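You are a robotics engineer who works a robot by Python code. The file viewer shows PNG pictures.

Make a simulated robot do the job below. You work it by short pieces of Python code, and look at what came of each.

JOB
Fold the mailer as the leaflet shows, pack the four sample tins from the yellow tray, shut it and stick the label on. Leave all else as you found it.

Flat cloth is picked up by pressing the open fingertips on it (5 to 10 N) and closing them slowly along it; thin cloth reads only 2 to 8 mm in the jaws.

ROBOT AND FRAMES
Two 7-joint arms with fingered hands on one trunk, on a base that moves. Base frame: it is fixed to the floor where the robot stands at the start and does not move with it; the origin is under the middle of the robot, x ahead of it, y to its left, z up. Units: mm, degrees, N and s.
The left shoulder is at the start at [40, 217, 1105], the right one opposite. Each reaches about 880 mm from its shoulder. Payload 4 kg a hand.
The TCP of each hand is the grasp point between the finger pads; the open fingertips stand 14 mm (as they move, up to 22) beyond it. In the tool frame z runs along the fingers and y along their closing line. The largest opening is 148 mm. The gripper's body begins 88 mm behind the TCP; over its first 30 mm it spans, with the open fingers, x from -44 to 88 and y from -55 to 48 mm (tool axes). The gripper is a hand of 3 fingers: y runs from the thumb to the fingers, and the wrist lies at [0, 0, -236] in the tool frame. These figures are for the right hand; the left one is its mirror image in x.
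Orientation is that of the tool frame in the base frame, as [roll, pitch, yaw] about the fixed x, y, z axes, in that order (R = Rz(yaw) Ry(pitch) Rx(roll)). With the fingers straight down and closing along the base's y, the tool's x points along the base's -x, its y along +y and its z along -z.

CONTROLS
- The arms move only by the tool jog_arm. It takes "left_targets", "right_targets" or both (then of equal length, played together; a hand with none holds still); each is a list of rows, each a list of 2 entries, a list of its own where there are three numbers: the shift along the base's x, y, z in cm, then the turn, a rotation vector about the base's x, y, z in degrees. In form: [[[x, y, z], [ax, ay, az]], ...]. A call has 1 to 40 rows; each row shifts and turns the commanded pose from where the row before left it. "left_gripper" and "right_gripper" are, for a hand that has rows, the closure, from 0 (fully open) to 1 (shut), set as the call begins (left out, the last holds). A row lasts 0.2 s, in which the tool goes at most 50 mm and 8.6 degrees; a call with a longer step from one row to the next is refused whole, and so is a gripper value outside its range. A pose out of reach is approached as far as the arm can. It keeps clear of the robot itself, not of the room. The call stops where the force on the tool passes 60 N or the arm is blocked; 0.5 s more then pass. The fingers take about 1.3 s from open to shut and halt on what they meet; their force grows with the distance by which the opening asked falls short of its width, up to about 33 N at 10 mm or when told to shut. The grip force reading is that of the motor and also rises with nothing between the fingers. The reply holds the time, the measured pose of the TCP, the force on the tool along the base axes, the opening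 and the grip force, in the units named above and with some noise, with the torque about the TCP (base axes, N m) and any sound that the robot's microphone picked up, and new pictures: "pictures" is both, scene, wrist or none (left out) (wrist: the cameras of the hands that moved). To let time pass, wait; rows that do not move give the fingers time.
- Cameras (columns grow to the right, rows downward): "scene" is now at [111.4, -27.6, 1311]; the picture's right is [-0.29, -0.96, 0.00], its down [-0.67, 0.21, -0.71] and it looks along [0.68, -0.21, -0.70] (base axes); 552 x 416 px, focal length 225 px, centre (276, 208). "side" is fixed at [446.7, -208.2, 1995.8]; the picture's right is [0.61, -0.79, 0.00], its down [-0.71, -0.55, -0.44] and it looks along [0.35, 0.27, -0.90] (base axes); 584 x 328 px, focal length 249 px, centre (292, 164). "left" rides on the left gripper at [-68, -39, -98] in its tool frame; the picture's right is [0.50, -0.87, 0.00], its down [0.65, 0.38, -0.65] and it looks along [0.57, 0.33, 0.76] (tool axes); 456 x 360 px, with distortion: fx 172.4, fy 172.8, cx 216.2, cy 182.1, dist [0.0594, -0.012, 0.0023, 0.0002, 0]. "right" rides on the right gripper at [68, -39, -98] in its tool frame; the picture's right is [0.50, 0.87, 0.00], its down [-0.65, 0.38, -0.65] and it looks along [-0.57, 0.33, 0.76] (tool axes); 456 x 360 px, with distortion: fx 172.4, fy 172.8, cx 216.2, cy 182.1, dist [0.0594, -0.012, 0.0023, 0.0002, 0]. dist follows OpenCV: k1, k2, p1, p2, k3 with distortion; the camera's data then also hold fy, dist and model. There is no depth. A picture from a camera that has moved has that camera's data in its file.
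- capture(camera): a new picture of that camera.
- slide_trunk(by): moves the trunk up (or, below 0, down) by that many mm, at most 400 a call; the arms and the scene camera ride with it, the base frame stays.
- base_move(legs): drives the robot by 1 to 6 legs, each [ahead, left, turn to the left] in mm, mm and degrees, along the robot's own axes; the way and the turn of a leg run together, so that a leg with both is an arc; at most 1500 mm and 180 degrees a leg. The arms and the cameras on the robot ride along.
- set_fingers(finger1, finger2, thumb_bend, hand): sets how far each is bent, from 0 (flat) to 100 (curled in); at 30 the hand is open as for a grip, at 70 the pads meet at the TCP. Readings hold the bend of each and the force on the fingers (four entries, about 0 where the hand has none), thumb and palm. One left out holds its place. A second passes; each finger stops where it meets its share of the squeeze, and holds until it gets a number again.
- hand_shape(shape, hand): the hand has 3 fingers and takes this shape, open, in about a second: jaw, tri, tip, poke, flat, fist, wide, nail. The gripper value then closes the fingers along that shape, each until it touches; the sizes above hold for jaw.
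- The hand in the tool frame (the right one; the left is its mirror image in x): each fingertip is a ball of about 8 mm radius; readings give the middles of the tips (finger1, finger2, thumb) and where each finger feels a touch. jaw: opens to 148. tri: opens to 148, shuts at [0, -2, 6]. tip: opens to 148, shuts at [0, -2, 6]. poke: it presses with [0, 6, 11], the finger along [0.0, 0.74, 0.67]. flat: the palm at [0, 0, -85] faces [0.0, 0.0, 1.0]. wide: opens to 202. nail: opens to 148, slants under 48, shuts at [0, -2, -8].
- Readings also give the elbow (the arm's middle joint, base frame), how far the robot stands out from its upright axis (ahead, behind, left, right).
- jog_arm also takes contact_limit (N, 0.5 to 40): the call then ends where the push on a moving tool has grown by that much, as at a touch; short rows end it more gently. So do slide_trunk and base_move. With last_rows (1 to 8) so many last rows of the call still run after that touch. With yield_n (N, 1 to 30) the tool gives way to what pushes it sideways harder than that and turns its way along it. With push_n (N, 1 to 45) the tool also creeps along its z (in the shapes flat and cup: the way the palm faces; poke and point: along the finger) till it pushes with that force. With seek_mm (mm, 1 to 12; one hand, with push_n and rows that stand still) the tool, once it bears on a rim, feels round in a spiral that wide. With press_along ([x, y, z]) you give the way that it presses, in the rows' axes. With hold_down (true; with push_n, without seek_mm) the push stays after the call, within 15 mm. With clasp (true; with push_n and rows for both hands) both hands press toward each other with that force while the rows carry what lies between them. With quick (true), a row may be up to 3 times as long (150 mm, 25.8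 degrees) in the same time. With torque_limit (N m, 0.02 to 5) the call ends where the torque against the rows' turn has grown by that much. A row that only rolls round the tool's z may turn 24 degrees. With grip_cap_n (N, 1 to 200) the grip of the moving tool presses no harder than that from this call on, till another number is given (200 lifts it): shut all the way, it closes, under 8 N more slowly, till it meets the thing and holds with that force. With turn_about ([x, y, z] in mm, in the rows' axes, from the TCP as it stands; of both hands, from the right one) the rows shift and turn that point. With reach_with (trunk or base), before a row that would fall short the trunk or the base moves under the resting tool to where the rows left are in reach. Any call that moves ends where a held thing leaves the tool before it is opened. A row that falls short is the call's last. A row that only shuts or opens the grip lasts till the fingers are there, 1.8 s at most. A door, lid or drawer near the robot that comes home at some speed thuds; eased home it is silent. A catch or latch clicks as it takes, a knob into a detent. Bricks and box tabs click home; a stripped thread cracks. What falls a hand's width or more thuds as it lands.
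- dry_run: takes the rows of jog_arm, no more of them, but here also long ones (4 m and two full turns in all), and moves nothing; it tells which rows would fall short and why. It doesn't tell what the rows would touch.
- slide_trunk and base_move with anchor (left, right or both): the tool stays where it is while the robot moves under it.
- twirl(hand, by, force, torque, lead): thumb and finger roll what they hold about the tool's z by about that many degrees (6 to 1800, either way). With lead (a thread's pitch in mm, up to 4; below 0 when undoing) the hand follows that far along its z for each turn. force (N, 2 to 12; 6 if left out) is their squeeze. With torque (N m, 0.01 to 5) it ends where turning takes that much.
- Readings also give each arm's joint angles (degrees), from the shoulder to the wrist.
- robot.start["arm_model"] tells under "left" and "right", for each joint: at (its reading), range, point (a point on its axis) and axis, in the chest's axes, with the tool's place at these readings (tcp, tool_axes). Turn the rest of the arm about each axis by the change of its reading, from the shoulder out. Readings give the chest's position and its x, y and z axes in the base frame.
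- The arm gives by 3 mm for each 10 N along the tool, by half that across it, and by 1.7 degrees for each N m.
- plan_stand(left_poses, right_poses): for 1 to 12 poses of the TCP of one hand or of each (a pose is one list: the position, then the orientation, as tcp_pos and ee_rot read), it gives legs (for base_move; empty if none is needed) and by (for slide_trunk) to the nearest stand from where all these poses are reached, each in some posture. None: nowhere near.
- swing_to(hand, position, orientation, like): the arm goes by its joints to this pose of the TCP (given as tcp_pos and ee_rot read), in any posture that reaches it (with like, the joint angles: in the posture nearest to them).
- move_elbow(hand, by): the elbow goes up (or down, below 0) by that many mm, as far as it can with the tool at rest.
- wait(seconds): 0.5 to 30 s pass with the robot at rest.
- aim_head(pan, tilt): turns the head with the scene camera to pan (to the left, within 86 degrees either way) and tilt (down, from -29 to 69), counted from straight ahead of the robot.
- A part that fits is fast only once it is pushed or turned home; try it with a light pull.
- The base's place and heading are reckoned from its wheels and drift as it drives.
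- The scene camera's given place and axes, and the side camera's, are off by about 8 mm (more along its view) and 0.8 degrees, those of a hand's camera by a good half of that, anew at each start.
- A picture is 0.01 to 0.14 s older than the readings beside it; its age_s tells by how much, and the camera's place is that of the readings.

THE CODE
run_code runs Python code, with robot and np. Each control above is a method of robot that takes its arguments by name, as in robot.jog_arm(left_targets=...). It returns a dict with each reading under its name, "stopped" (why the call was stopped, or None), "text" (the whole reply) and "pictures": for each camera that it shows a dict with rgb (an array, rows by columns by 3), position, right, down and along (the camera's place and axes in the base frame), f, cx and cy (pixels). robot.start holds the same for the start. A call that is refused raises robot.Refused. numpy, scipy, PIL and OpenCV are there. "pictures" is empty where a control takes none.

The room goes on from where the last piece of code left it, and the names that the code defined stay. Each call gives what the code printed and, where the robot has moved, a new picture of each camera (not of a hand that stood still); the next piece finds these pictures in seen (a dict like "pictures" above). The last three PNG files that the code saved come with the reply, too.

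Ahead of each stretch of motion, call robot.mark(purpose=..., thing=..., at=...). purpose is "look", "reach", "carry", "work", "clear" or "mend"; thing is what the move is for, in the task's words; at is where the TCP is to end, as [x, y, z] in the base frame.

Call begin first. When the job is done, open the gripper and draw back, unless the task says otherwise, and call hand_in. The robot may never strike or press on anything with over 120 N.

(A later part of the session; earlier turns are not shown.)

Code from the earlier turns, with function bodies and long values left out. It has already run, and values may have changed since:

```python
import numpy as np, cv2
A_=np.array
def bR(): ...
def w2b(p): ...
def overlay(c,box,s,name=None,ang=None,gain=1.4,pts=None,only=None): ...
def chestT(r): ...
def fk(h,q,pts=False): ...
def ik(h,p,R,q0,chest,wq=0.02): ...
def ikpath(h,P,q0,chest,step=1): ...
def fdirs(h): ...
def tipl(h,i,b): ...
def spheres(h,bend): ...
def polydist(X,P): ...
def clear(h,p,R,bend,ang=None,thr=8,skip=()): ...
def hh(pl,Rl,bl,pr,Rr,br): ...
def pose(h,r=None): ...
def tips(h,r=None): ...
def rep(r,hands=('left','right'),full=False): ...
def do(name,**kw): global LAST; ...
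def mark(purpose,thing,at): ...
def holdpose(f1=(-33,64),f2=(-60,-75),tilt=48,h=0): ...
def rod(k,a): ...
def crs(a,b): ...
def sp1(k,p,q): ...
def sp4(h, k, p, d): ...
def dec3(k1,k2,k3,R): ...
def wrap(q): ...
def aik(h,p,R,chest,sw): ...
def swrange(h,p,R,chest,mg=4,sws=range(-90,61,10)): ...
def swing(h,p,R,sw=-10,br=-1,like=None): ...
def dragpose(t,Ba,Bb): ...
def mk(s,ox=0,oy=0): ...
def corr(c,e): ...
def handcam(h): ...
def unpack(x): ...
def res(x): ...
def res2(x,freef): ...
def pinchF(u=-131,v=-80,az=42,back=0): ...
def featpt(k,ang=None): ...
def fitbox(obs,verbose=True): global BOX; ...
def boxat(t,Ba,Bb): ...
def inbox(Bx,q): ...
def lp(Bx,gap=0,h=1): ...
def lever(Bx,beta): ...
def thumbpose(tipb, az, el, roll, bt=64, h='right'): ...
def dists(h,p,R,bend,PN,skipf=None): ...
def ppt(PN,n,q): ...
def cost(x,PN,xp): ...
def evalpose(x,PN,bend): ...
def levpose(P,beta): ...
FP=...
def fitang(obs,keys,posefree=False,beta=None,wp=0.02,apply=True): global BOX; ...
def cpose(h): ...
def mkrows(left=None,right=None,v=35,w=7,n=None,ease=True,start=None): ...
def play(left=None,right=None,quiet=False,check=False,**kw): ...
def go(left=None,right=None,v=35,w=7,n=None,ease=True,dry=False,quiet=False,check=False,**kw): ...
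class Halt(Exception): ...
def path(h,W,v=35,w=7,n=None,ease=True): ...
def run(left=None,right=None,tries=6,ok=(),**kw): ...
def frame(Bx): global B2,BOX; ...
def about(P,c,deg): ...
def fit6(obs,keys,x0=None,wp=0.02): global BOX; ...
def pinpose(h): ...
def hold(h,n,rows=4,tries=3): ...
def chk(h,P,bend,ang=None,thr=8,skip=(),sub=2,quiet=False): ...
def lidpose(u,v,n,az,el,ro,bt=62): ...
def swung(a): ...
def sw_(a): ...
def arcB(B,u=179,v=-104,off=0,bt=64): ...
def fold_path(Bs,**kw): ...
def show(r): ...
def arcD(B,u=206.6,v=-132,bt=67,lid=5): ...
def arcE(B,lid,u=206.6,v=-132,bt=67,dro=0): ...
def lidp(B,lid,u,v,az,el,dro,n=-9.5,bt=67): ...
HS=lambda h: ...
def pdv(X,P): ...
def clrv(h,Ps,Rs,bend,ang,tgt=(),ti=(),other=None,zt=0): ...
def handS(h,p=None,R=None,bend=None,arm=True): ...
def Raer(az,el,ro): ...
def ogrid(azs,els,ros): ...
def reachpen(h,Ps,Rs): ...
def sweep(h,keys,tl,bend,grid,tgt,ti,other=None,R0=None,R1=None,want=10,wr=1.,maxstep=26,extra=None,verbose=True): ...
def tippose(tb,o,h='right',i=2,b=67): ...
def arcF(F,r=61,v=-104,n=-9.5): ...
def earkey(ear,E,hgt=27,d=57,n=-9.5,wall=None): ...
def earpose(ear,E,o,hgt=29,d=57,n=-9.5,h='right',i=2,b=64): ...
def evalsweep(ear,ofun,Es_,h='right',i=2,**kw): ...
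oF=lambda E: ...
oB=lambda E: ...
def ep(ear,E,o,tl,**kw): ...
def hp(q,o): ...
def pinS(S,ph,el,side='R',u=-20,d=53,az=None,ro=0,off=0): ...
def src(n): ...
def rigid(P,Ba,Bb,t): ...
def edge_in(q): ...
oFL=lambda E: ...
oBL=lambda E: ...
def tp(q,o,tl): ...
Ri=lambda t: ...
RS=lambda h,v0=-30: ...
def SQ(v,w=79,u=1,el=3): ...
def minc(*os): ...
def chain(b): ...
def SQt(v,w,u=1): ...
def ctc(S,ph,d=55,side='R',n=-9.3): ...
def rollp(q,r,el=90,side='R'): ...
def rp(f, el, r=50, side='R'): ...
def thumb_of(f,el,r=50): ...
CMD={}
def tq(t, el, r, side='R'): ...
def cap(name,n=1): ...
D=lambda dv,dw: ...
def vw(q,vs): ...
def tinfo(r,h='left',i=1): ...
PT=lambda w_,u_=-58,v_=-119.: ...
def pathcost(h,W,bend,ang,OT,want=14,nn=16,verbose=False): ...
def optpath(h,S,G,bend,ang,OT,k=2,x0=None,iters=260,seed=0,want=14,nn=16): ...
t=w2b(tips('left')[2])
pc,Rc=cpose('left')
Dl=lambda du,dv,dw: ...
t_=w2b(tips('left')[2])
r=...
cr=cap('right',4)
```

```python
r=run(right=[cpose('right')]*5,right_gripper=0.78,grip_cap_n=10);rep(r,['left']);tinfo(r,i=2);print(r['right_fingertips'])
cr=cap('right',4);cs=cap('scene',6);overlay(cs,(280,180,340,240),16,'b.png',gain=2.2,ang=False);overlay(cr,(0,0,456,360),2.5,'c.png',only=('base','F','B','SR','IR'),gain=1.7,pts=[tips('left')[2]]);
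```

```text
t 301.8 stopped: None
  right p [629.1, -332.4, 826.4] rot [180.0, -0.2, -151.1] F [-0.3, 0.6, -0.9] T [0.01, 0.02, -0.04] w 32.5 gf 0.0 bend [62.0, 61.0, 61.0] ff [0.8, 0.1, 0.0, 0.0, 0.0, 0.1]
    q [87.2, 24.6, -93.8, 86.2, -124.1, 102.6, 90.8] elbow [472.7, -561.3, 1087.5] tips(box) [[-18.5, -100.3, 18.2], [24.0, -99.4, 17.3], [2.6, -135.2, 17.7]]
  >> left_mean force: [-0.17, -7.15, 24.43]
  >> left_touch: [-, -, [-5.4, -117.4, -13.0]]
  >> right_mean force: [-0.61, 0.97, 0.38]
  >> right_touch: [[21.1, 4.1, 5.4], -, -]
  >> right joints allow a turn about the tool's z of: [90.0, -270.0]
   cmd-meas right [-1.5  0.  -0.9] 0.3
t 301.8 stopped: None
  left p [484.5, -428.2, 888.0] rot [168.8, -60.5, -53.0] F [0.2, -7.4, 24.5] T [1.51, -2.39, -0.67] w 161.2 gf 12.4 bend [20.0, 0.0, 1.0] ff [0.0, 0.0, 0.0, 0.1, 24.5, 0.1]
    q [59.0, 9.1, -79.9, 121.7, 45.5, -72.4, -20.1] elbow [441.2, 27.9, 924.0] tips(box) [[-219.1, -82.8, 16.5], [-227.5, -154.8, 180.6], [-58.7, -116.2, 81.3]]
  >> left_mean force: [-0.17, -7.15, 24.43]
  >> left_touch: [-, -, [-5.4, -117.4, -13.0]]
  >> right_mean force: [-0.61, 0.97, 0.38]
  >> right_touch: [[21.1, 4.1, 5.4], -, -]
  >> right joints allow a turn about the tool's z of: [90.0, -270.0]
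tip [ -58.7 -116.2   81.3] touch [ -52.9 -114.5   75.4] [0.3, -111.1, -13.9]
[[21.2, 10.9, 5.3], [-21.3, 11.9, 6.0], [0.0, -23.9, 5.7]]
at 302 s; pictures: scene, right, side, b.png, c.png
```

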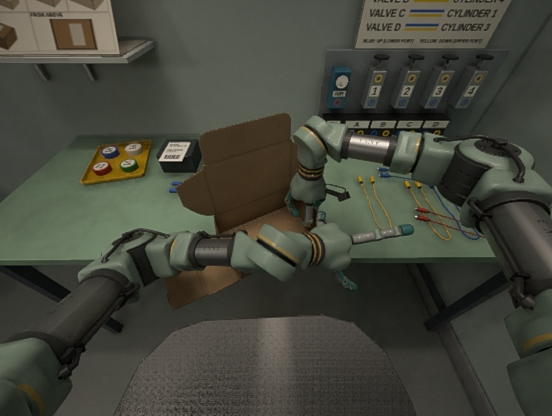

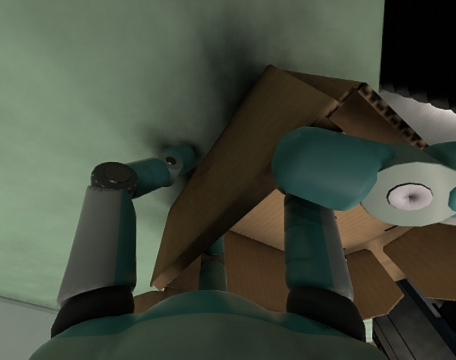

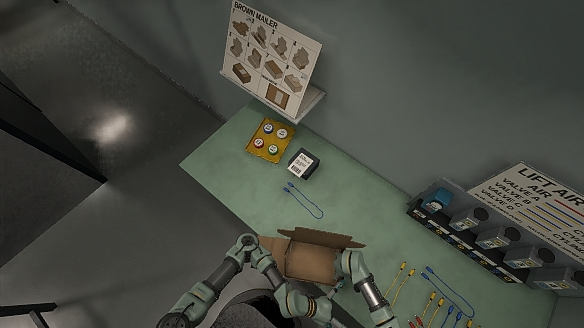

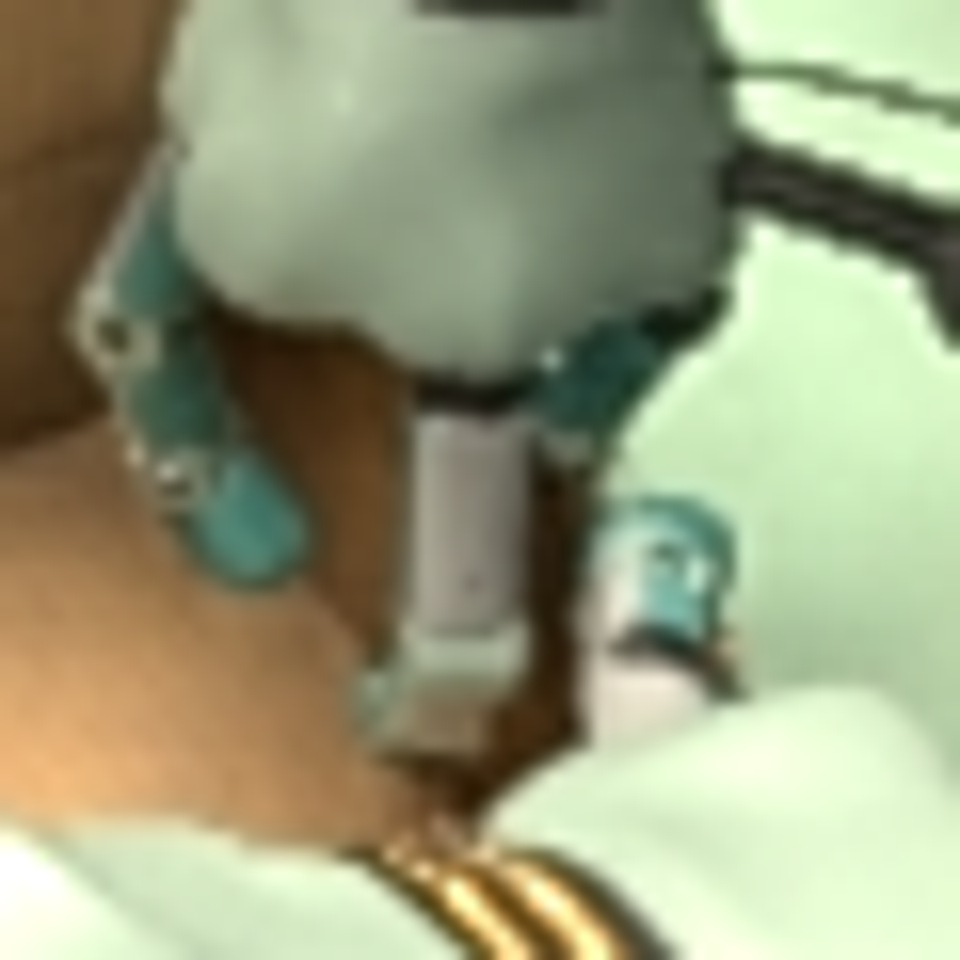

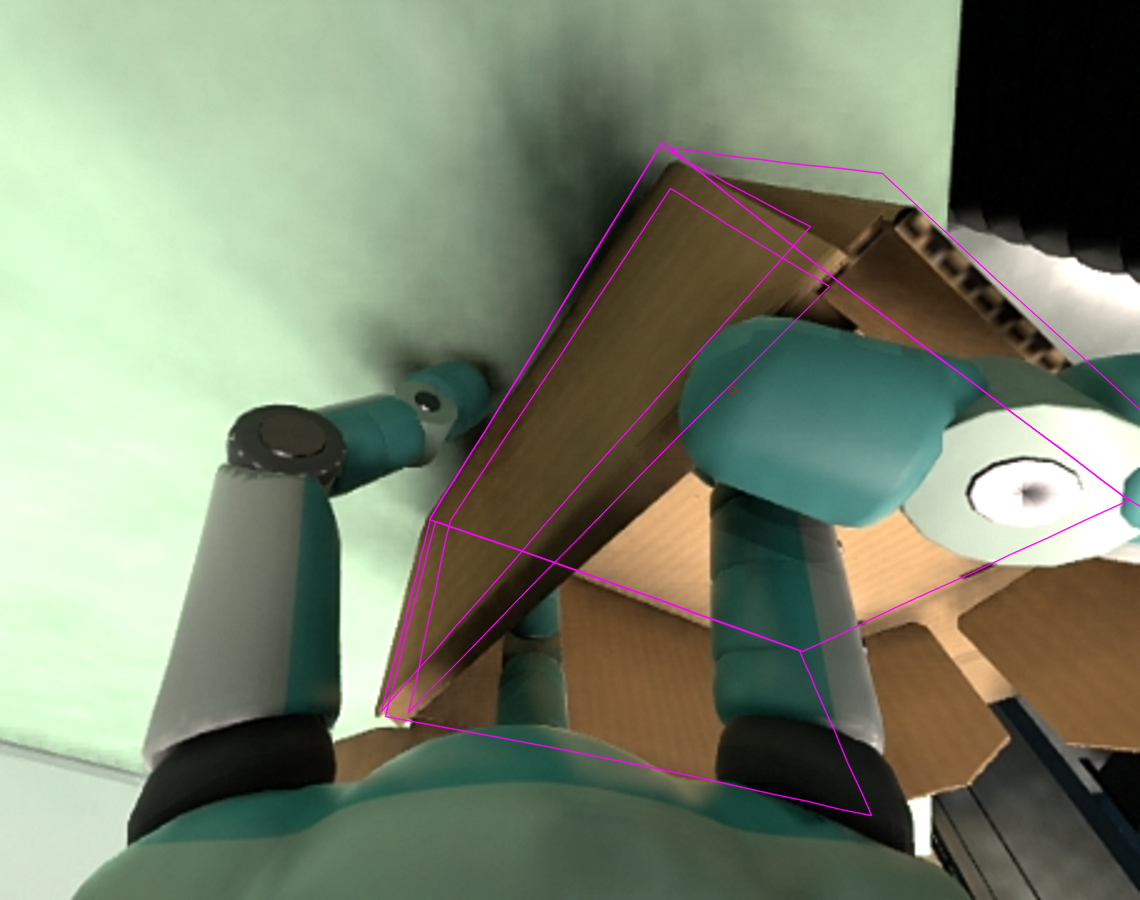

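```python
r=run(right=[cpose('right')]*4,right_gripper=0.6);tinfo(r,'right',0);tinfo(r,'right',1);print(r['right_fingertips'])
cr=cap('right',4);cs=cap('scene',6);overlay(cs,(280,180,340,240),16,'b.png',gain=2.2,ang=False);overlay(cr,(0,0,456,360),2.5,'c.png',ang=False,gain=1.7);
```

```text
t 303.4 stopped: None
  right p [629.3, -332.3, 826.6] rot [180.0, -0.2, -151.1] F [-0.6, 0.5, 0.3] T [0.01, 0.0, -0.02] w 58.6 gf 0.1 bend [54.0, 54.0, 54.0] ff [0.9, 0.0, 0.1, 0.1, 0.0, 0.0]
    q [87.2, 24.5, -93.8, 86.1, -124.1, 102.6, 90.8] elbow [471.8, -556.9, 1088.9] tips(box) [[-29.2, -91.9, 18.2], [35.5, -93.8, 17.2], [3.4, -149.1, 18.1]]
  >> left_mean force: [-0.17, -6.78, 24.28]
  >> left_touch: [-, -, [-5.0, -117.2, -13.8]]
  >> right_mean force: [-0.59, 0.36, 0.41]
  >> right_touch: [[32.6, 11.8, 7.4], -, -]
  >> right joints allow a turn about the tool's z of: [90.0, -270.0]
   cmd-meas right [-1.7 -0.1 -1.1] 0.3
tip [-29.2 -91.9  18.2] touch [-29.7 -99.3  16.3] [32.2, 19.2, 5.5]
tip [ 35.5 -93.8  17.2] touch None [-32.6, 17.6, 6.3]
[[32.2, 19.2, 5.5], [-32.6, 17.6, 6.3], [-0.7, -37.8, 5.5]]
at 304 s; pictures: scene, right, side, b.png, c.png
```

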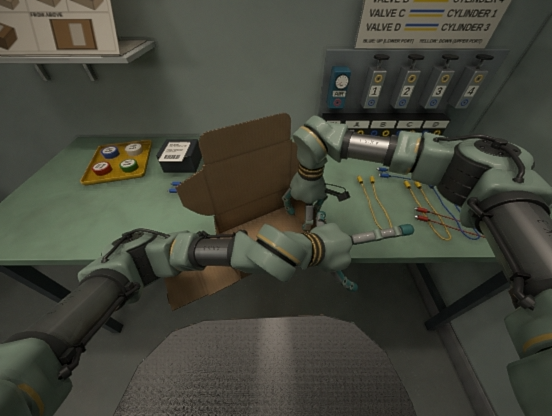

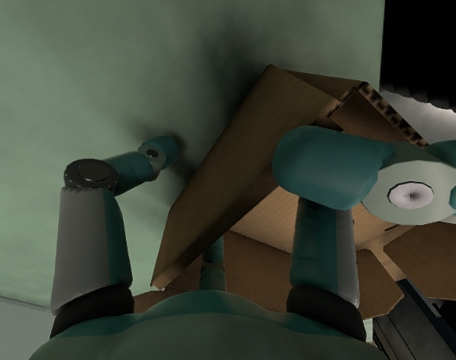

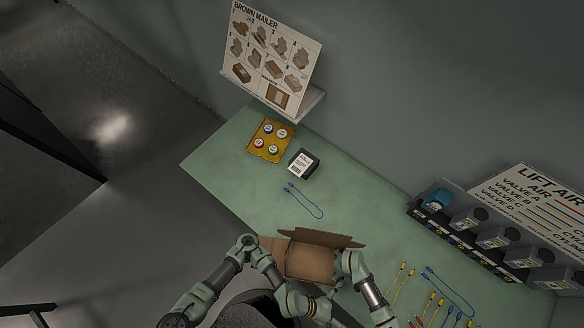

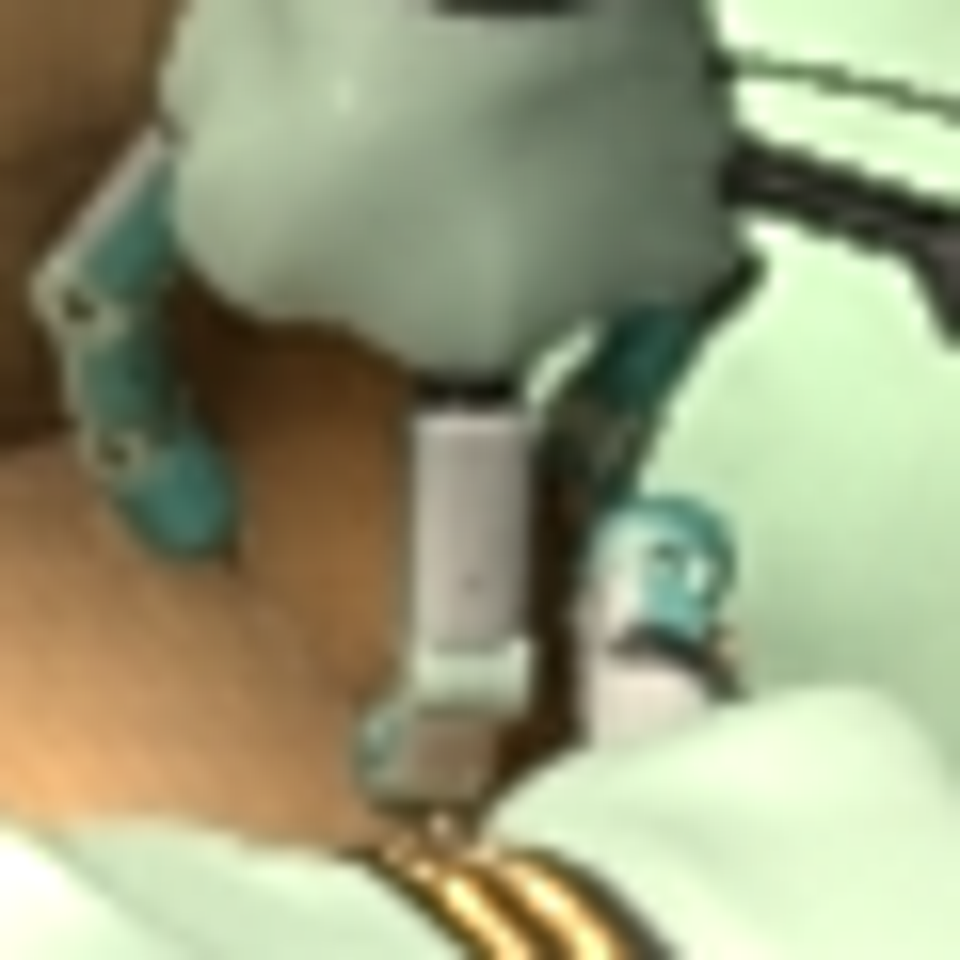

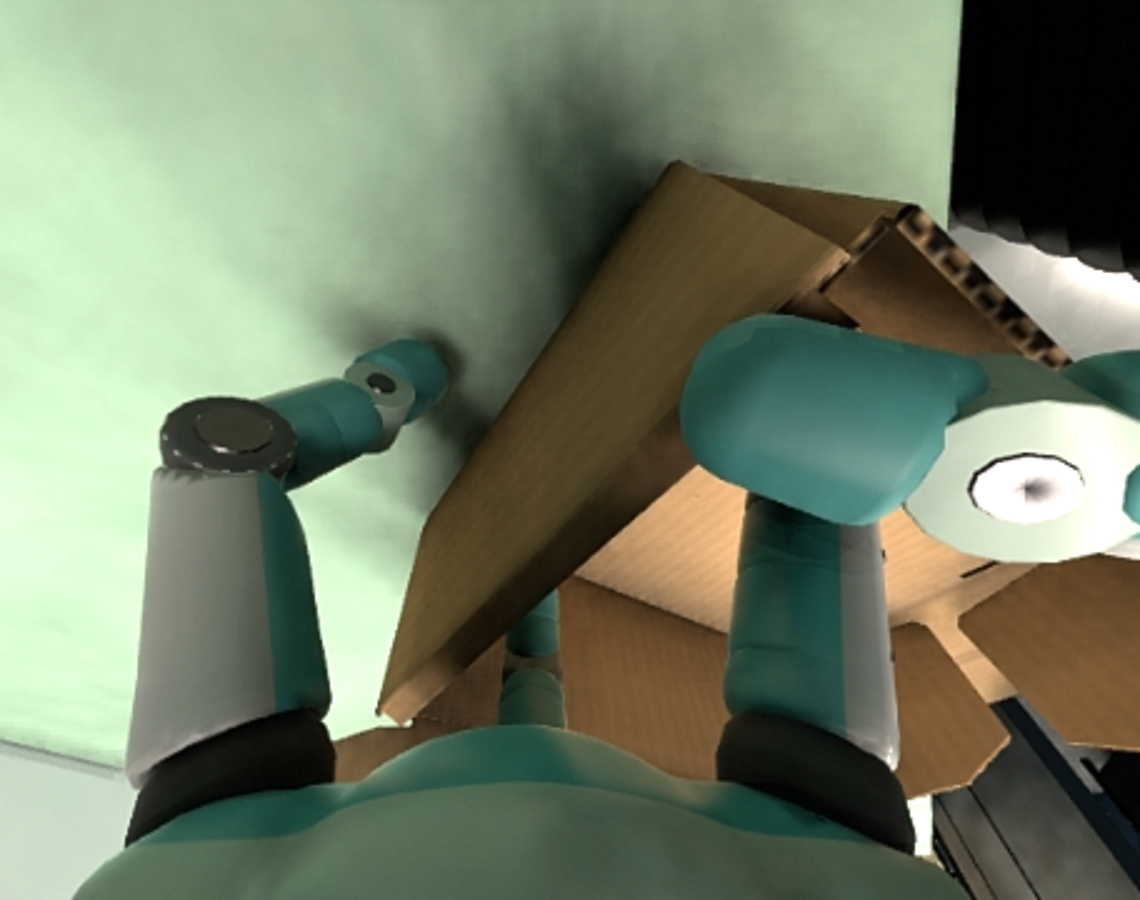

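```python
names=[k for k,v in globals().items() if callable(v) and not k.startswith('_')]
import re
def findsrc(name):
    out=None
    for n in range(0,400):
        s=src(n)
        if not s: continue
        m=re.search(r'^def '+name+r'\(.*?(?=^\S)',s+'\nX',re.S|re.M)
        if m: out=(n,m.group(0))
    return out
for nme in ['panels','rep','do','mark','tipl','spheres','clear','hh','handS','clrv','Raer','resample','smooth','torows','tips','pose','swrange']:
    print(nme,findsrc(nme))
print(FP)
cs=cap('scene',4);cd_=cap('side',4);cl=cap('left',4);cr=cap('right',4)
overlay(cs,(150,100,370,320),5.2,'s.png',ang=False)
overlay(cl,(0,0,456,360),2.5,'l.png',ang=False)
overlay(cr,(0,0,456,360),2.5,'r.png',ang=False)
```

```text
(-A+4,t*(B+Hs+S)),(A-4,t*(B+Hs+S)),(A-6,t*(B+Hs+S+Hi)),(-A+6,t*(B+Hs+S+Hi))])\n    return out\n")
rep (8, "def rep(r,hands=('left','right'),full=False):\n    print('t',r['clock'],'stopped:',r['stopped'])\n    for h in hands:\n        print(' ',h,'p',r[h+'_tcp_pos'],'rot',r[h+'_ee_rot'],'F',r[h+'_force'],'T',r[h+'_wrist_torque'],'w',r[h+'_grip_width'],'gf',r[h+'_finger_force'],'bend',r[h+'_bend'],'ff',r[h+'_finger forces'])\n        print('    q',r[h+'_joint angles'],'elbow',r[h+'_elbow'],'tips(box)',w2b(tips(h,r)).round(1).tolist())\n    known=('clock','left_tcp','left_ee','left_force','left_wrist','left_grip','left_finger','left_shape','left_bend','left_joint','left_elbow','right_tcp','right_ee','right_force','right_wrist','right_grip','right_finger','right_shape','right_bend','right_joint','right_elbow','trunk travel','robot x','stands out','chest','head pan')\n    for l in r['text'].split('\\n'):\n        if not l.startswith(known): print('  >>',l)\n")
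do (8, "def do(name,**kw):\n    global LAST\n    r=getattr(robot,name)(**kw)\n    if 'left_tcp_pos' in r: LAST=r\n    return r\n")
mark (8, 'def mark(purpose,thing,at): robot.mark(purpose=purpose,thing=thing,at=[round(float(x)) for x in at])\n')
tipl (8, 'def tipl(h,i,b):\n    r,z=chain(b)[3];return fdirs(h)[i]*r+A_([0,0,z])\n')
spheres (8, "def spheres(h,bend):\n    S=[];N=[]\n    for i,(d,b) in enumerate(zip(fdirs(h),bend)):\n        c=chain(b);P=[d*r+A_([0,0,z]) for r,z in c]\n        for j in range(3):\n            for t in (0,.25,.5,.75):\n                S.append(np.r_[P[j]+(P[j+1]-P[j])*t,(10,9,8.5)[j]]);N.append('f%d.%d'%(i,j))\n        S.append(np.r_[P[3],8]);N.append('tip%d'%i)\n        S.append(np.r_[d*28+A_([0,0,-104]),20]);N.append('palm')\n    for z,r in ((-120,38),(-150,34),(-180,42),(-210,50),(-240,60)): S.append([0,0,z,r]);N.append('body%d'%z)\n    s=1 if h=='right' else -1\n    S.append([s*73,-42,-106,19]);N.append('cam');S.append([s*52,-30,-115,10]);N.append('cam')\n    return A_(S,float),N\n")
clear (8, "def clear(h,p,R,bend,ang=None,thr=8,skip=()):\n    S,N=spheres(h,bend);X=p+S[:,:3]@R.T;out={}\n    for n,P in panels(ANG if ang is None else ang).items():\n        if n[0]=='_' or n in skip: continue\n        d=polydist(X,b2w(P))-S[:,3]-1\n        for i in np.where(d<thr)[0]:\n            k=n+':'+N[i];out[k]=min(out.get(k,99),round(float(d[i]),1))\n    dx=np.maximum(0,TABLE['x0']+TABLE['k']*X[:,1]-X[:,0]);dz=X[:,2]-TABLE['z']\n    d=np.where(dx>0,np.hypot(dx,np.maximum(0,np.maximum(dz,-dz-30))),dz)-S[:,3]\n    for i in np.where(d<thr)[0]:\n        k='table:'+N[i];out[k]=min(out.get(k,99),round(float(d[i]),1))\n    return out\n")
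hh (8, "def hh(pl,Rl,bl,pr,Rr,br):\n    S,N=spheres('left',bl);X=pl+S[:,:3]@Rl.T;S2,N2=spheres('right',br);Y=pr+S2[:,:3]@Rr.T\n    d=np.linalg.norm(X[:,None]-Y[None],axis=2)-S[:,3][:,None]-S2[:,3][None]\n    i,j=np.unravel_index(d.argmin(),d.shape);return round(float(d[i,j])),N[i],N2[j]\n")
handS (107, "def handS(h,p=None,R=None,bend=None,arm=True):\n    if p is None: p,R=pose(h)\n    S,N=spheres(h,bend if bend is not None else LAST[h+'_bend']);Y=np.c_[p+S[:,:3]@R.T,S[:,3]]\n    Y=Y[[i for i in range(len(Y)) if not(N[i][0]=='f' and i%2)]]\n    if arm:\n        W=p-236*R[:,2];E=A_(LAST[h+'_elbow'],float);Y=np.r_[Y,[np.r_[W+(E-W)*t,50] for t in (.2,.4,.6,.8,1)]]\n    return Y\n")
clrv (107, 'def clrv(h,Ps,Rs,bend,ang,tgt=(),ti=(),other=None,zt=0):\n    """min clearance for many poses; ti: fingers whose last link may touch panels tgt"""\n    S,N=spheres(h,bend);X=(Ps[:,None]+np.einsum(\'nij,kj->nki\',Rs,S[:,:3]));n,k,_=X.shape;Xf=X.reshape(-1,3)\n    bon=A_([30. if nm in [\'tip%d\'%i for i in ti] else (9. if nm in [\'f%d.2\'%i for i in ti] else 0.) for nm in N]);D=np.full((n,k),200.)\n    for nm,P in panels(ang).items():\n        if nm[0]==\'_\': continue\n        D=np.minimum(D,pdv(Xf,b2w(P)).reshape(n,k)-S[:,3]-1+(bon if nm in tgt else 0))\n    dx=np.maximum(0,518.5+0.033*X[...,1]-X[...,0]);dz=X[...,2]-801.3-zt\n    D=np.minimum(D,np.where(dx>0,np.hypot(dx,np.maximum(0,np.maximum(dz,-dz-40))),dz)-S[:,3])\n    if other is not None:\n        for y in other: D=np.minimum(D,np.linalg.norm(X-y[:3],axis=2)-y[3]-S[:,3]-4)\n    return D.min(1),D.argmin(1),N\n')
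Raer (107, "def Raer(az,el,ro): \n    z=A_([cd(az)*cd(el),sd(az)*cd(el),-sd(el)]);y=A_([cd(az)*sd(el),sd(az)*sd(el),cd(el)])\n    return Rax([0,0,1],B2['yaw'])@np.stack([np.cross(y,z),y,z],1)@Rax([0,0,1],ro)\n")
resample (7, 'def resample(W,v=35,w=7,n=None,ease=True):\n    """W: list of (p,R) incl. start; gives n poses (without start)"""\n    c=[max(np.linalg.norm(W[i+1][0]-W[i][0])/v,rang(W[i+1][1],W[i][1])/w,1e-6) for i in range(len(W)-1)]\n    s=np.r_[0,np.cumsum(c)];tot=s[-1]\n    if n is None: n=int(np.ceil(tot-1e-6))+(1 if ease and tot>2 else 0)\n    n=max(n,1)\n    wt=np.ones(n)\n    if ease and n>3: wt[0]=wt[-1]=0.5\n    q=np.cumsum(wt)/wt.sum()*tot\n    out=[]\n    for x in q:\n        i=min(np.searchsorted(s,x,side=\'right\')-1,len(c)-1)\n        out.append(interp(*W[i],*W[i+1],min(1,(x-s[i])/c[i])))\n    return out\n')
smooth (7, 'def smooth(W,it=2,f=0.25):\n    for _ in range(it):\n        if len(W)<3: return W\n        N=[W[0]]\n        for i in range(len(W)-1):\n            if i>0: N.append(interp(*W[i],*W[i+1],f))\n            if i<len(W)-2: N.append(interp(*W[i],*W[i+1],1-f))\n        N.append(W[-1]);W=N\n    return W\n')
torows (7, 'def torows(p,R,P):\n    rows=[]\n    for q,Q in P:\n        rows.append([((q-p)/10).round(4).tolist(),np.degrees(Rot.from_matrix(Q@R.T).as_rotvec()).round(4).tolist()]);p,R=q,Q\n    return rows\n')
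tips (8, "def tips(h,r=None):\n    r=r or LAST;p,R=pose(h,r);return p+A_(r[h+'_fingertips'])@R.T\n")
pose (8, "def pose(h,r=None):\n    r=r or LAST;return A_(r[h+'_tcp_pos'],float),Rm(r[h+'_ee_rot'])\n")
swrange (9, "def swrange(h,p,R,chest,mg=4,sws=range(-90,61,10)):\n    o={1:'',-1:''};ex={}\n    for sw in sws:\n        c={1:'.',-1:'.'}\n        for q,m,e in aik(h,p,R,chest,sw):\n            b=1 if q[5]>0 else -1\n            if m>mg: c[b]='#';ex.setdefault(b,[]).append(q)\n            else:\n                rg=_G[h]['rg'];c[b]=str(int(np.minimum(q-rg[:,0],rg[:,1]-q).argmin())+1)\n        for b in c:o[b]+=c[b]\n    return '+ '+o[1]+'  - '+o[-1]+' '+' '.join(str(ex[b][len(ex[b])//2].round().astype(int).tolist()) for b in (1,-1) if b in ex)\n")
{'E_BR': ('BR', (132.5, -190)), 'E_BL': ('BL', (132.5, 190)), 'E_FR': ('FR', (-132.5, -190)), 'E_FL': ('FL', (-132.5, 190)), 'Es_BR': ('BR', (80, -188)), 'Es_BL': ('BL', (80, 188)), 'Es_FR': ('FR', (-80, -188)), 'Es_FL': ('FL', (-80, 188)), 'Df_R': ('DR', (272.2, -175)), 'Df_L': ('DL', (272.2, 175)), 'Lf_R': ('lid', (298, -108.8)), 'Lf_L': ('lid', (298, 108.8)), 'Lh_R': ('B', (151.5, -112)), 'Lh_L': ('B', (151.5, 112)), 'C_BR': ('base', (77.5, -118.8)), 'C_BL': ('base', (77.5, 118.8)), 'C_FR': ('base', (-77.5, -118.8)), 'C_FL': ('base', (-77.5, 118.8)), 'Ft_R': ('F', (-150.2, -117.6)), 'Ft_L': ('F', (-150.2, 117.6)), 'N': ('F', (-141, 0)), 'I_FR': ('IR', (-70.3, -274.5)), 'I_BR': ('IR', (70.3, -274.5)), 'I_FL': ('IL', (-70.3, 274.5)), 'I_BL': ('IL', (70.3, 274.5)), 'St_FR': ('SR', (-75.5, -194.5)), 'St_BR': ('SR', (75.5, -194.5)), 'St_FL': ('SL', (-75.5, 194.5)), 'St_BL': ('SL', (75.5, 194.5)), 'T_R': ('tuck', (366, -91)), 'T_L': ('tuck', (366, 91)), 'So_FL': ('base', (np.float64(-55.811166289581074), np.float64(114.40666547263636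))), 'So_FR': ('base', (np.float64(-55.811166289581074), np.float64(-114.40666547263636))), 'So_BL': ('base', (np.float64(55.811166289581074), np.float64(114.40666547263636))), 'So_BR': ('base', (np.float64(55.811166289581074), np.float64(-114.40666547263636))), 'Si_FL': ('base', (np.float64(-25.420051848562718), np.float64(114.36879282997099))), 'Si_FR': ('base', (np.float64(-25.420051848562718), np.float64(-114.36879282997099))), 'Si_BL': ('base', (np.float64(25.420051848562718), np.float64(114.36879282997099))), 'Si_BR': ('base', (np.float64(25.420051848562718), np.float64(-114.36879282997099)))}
at 304 s; pictures: s.png, l.png, r.png
```

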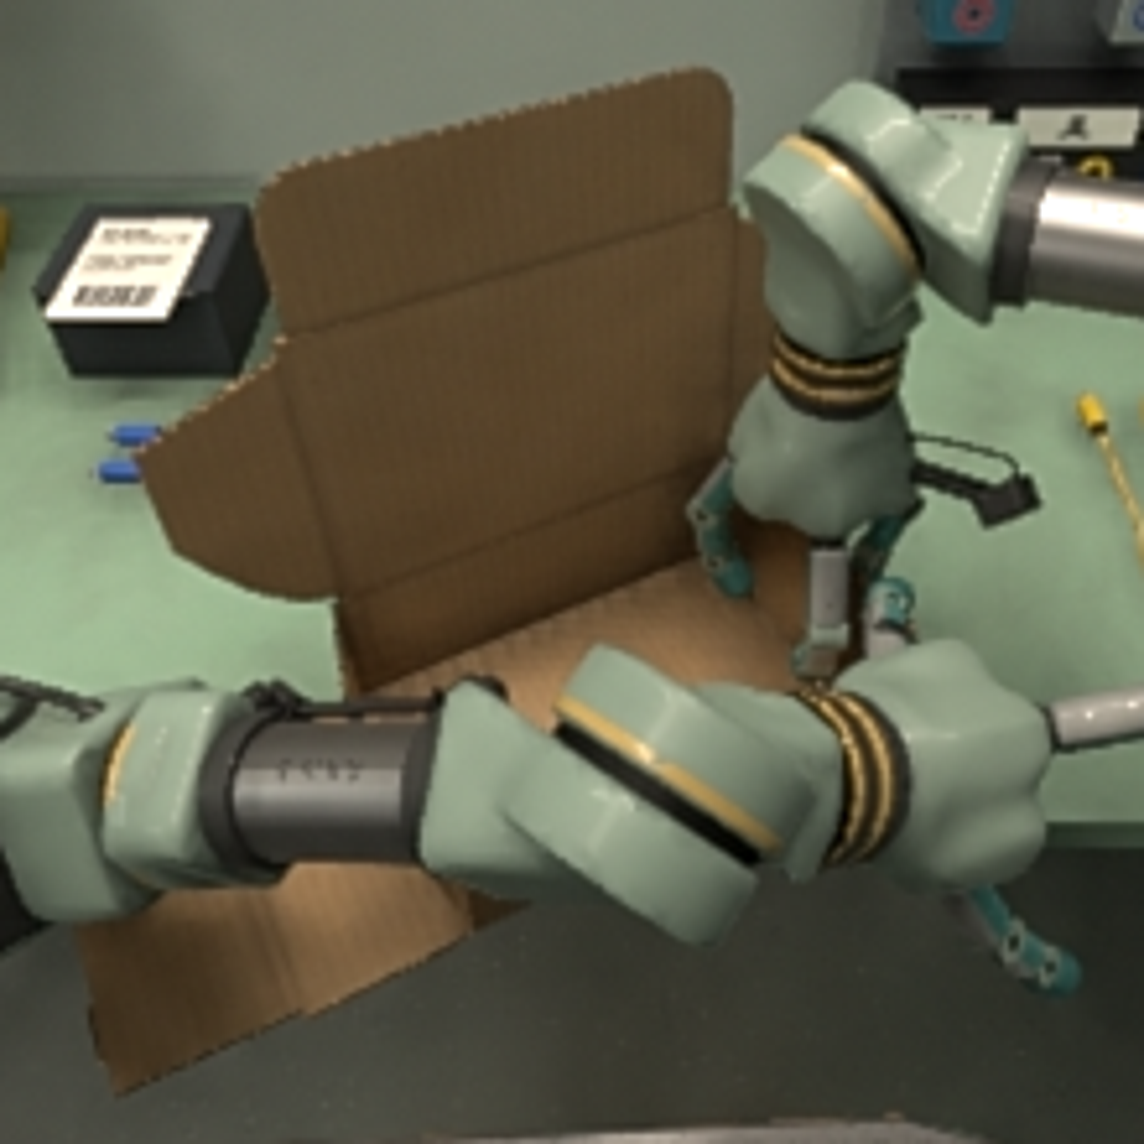

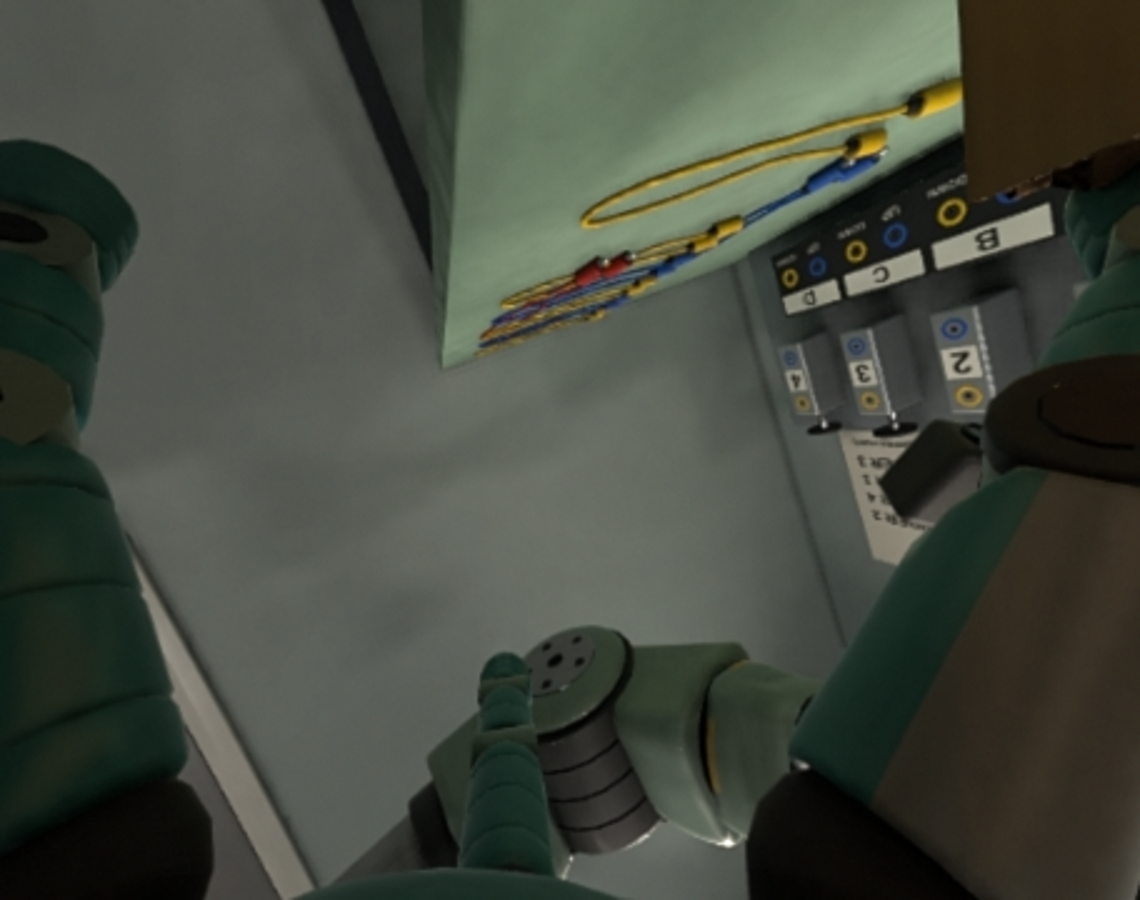

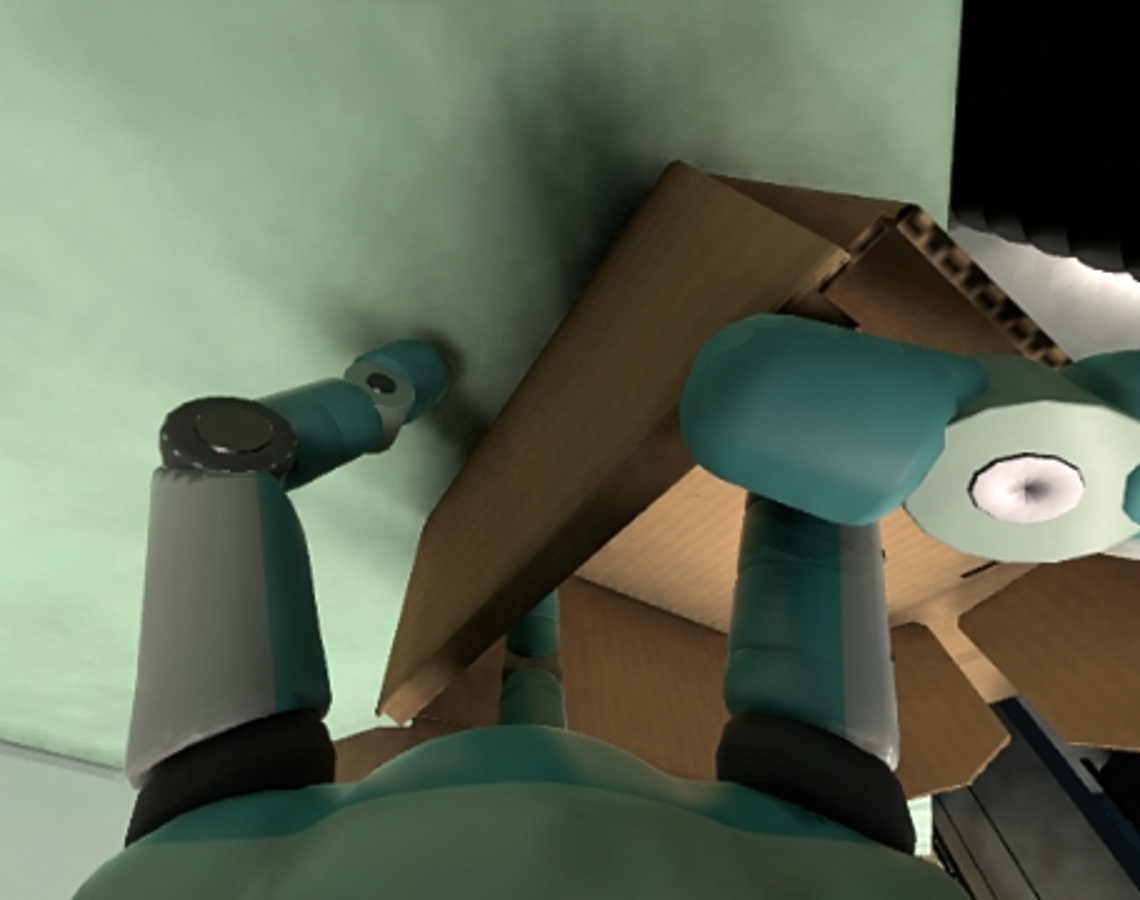

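```python
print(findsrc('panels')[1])
last=max(n for n in range(400) if src(n));print(last)
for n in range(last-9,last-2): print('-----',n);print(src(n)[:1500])
overlay(cd_,(245,205,385,328),8,'d.png')
overlay(cr,(0,0,456,360),2.5,'r.png')
overlay(cs,(150,100,370,320),5.2,'s.png')
```

```text
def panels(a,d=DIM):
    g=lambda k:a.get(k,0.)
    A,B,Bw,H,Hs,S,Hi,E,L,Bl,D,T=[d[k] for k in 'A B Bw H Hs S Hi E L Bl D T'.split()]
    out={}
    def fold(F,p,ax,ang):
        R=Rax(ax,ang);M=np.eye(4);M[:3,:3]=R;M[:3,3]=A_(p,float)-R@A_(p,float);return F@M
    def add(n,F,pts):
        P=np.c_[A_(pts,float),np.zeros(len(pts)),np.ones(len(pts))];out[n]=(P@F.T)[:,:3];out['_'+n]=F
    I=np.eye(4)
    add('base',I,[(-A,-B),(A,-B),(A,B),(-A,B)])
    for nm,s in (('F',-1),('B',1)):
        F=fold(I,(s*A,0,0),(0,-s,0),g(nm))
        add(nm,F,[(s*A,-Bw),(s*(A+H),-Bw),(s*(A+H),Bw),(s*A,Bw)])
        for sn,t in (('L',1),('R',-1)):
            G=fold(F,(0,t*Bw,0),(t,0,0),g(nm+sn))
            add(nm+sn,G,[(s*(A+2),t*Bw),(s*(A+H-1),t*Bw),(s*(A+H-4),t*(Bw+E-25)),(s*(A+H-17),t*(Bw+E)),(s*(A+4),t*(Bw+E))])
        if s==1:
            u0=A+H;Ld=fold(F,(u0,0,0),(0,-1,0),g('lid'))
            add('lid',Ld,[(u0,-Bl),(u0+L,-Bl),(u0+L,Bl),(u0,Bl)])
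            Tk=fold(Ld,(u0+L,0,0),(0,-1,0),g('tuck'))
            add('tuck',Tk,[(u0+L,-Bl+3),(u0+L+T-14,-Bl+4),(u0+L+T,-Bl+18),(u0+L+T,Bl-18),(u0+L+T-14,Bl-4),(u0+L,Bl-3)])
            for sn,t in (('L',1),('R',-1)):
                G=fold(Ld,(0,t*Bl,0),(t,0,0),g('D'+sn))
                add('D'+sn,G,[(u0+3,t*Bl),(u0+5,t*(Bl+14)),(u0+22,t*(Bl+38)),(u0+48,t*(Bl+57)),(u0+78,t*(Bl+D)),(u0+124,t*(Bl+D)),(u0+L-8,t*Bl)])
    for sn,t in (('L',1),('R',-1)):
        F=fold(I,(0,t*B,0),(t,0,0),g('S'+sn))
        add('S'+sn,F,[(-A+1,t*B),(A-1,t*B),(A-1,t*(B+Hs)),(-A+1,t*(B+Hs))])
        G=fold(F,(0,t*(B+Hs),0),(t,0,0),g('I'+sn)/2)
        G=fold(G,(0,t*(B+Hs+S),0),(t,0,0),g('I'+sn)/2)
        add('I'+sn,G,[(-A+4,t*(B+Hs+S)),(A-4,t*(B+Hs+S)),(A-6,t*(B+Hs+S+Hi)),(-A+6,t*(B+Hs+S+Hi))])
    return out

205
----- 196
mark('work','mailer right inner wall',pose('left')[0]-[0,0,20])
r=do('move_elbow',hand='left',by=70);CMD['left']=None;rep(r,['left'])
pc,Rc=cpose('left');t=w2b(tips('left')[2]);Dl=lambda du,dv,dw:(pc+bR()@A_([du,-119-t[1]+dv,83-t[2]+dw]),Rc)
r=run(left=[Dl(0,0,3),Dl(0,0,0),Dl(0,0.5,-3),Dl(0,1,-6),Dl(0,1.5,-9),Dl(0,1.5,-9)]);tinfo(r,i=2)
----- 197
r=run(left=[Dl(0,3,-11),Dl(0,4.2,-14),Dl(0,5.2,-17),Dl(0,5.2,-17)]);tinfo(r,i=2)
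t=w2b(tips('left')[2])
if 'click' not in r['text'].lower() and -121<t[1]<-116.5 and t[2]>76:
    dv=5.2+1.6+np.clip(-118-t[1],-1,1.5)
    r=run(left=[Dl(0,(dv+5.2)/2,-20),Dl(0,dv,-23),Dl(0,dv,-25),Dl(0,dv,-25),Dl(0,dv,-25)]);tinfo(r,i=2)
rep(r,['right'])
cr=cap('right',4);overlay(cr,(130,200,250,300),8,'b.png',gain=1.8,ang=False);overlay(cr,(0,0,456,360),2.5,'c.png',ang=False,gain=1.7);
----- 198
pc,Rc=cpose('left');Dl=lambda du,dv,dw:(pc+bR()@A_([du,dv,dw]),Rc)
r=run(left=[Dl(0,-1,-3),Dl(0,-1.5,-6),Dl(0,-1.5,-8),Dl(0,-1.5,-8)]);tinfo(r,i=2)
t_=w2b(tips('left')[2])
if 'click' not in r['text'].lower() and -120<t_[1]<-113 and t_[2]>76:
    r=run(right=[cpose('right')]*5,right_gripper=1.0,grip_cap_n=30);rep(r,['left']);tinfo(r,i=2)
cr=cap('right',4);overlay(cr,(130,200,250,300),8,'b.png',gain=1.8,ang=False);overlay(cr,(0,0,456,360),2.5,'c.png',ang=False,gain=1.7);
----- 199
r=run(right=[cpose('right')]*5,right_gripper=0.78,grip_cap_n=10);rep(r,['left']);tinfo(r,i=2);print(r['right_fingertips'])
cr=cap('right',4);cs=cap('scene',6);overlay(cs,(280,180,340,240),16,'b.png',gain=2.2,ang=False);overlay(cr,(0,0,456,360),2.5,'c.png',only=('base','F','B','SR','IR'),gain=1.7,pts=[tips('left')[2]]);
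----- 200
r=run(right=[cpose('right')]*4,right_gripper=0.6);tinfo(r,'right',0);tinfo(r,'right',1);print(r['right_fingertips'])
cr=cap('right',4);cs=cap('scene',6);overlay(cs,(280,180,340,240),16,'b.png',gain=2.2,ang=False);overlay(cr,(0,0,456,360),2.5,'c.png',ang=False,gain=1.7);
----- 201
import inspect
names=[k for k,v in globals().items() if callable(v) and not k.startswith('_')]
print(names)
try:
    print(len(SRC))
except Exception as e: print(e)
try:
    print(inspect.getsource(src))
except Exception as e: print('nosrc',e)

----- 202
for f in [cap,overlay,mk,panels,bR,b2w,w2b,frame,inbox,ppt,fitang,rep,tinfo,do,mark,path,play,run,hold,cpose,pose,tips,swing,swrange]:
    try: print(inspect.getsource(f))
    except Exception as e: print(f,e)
at 304 s; pictures: d.png, r.png, s.png
```

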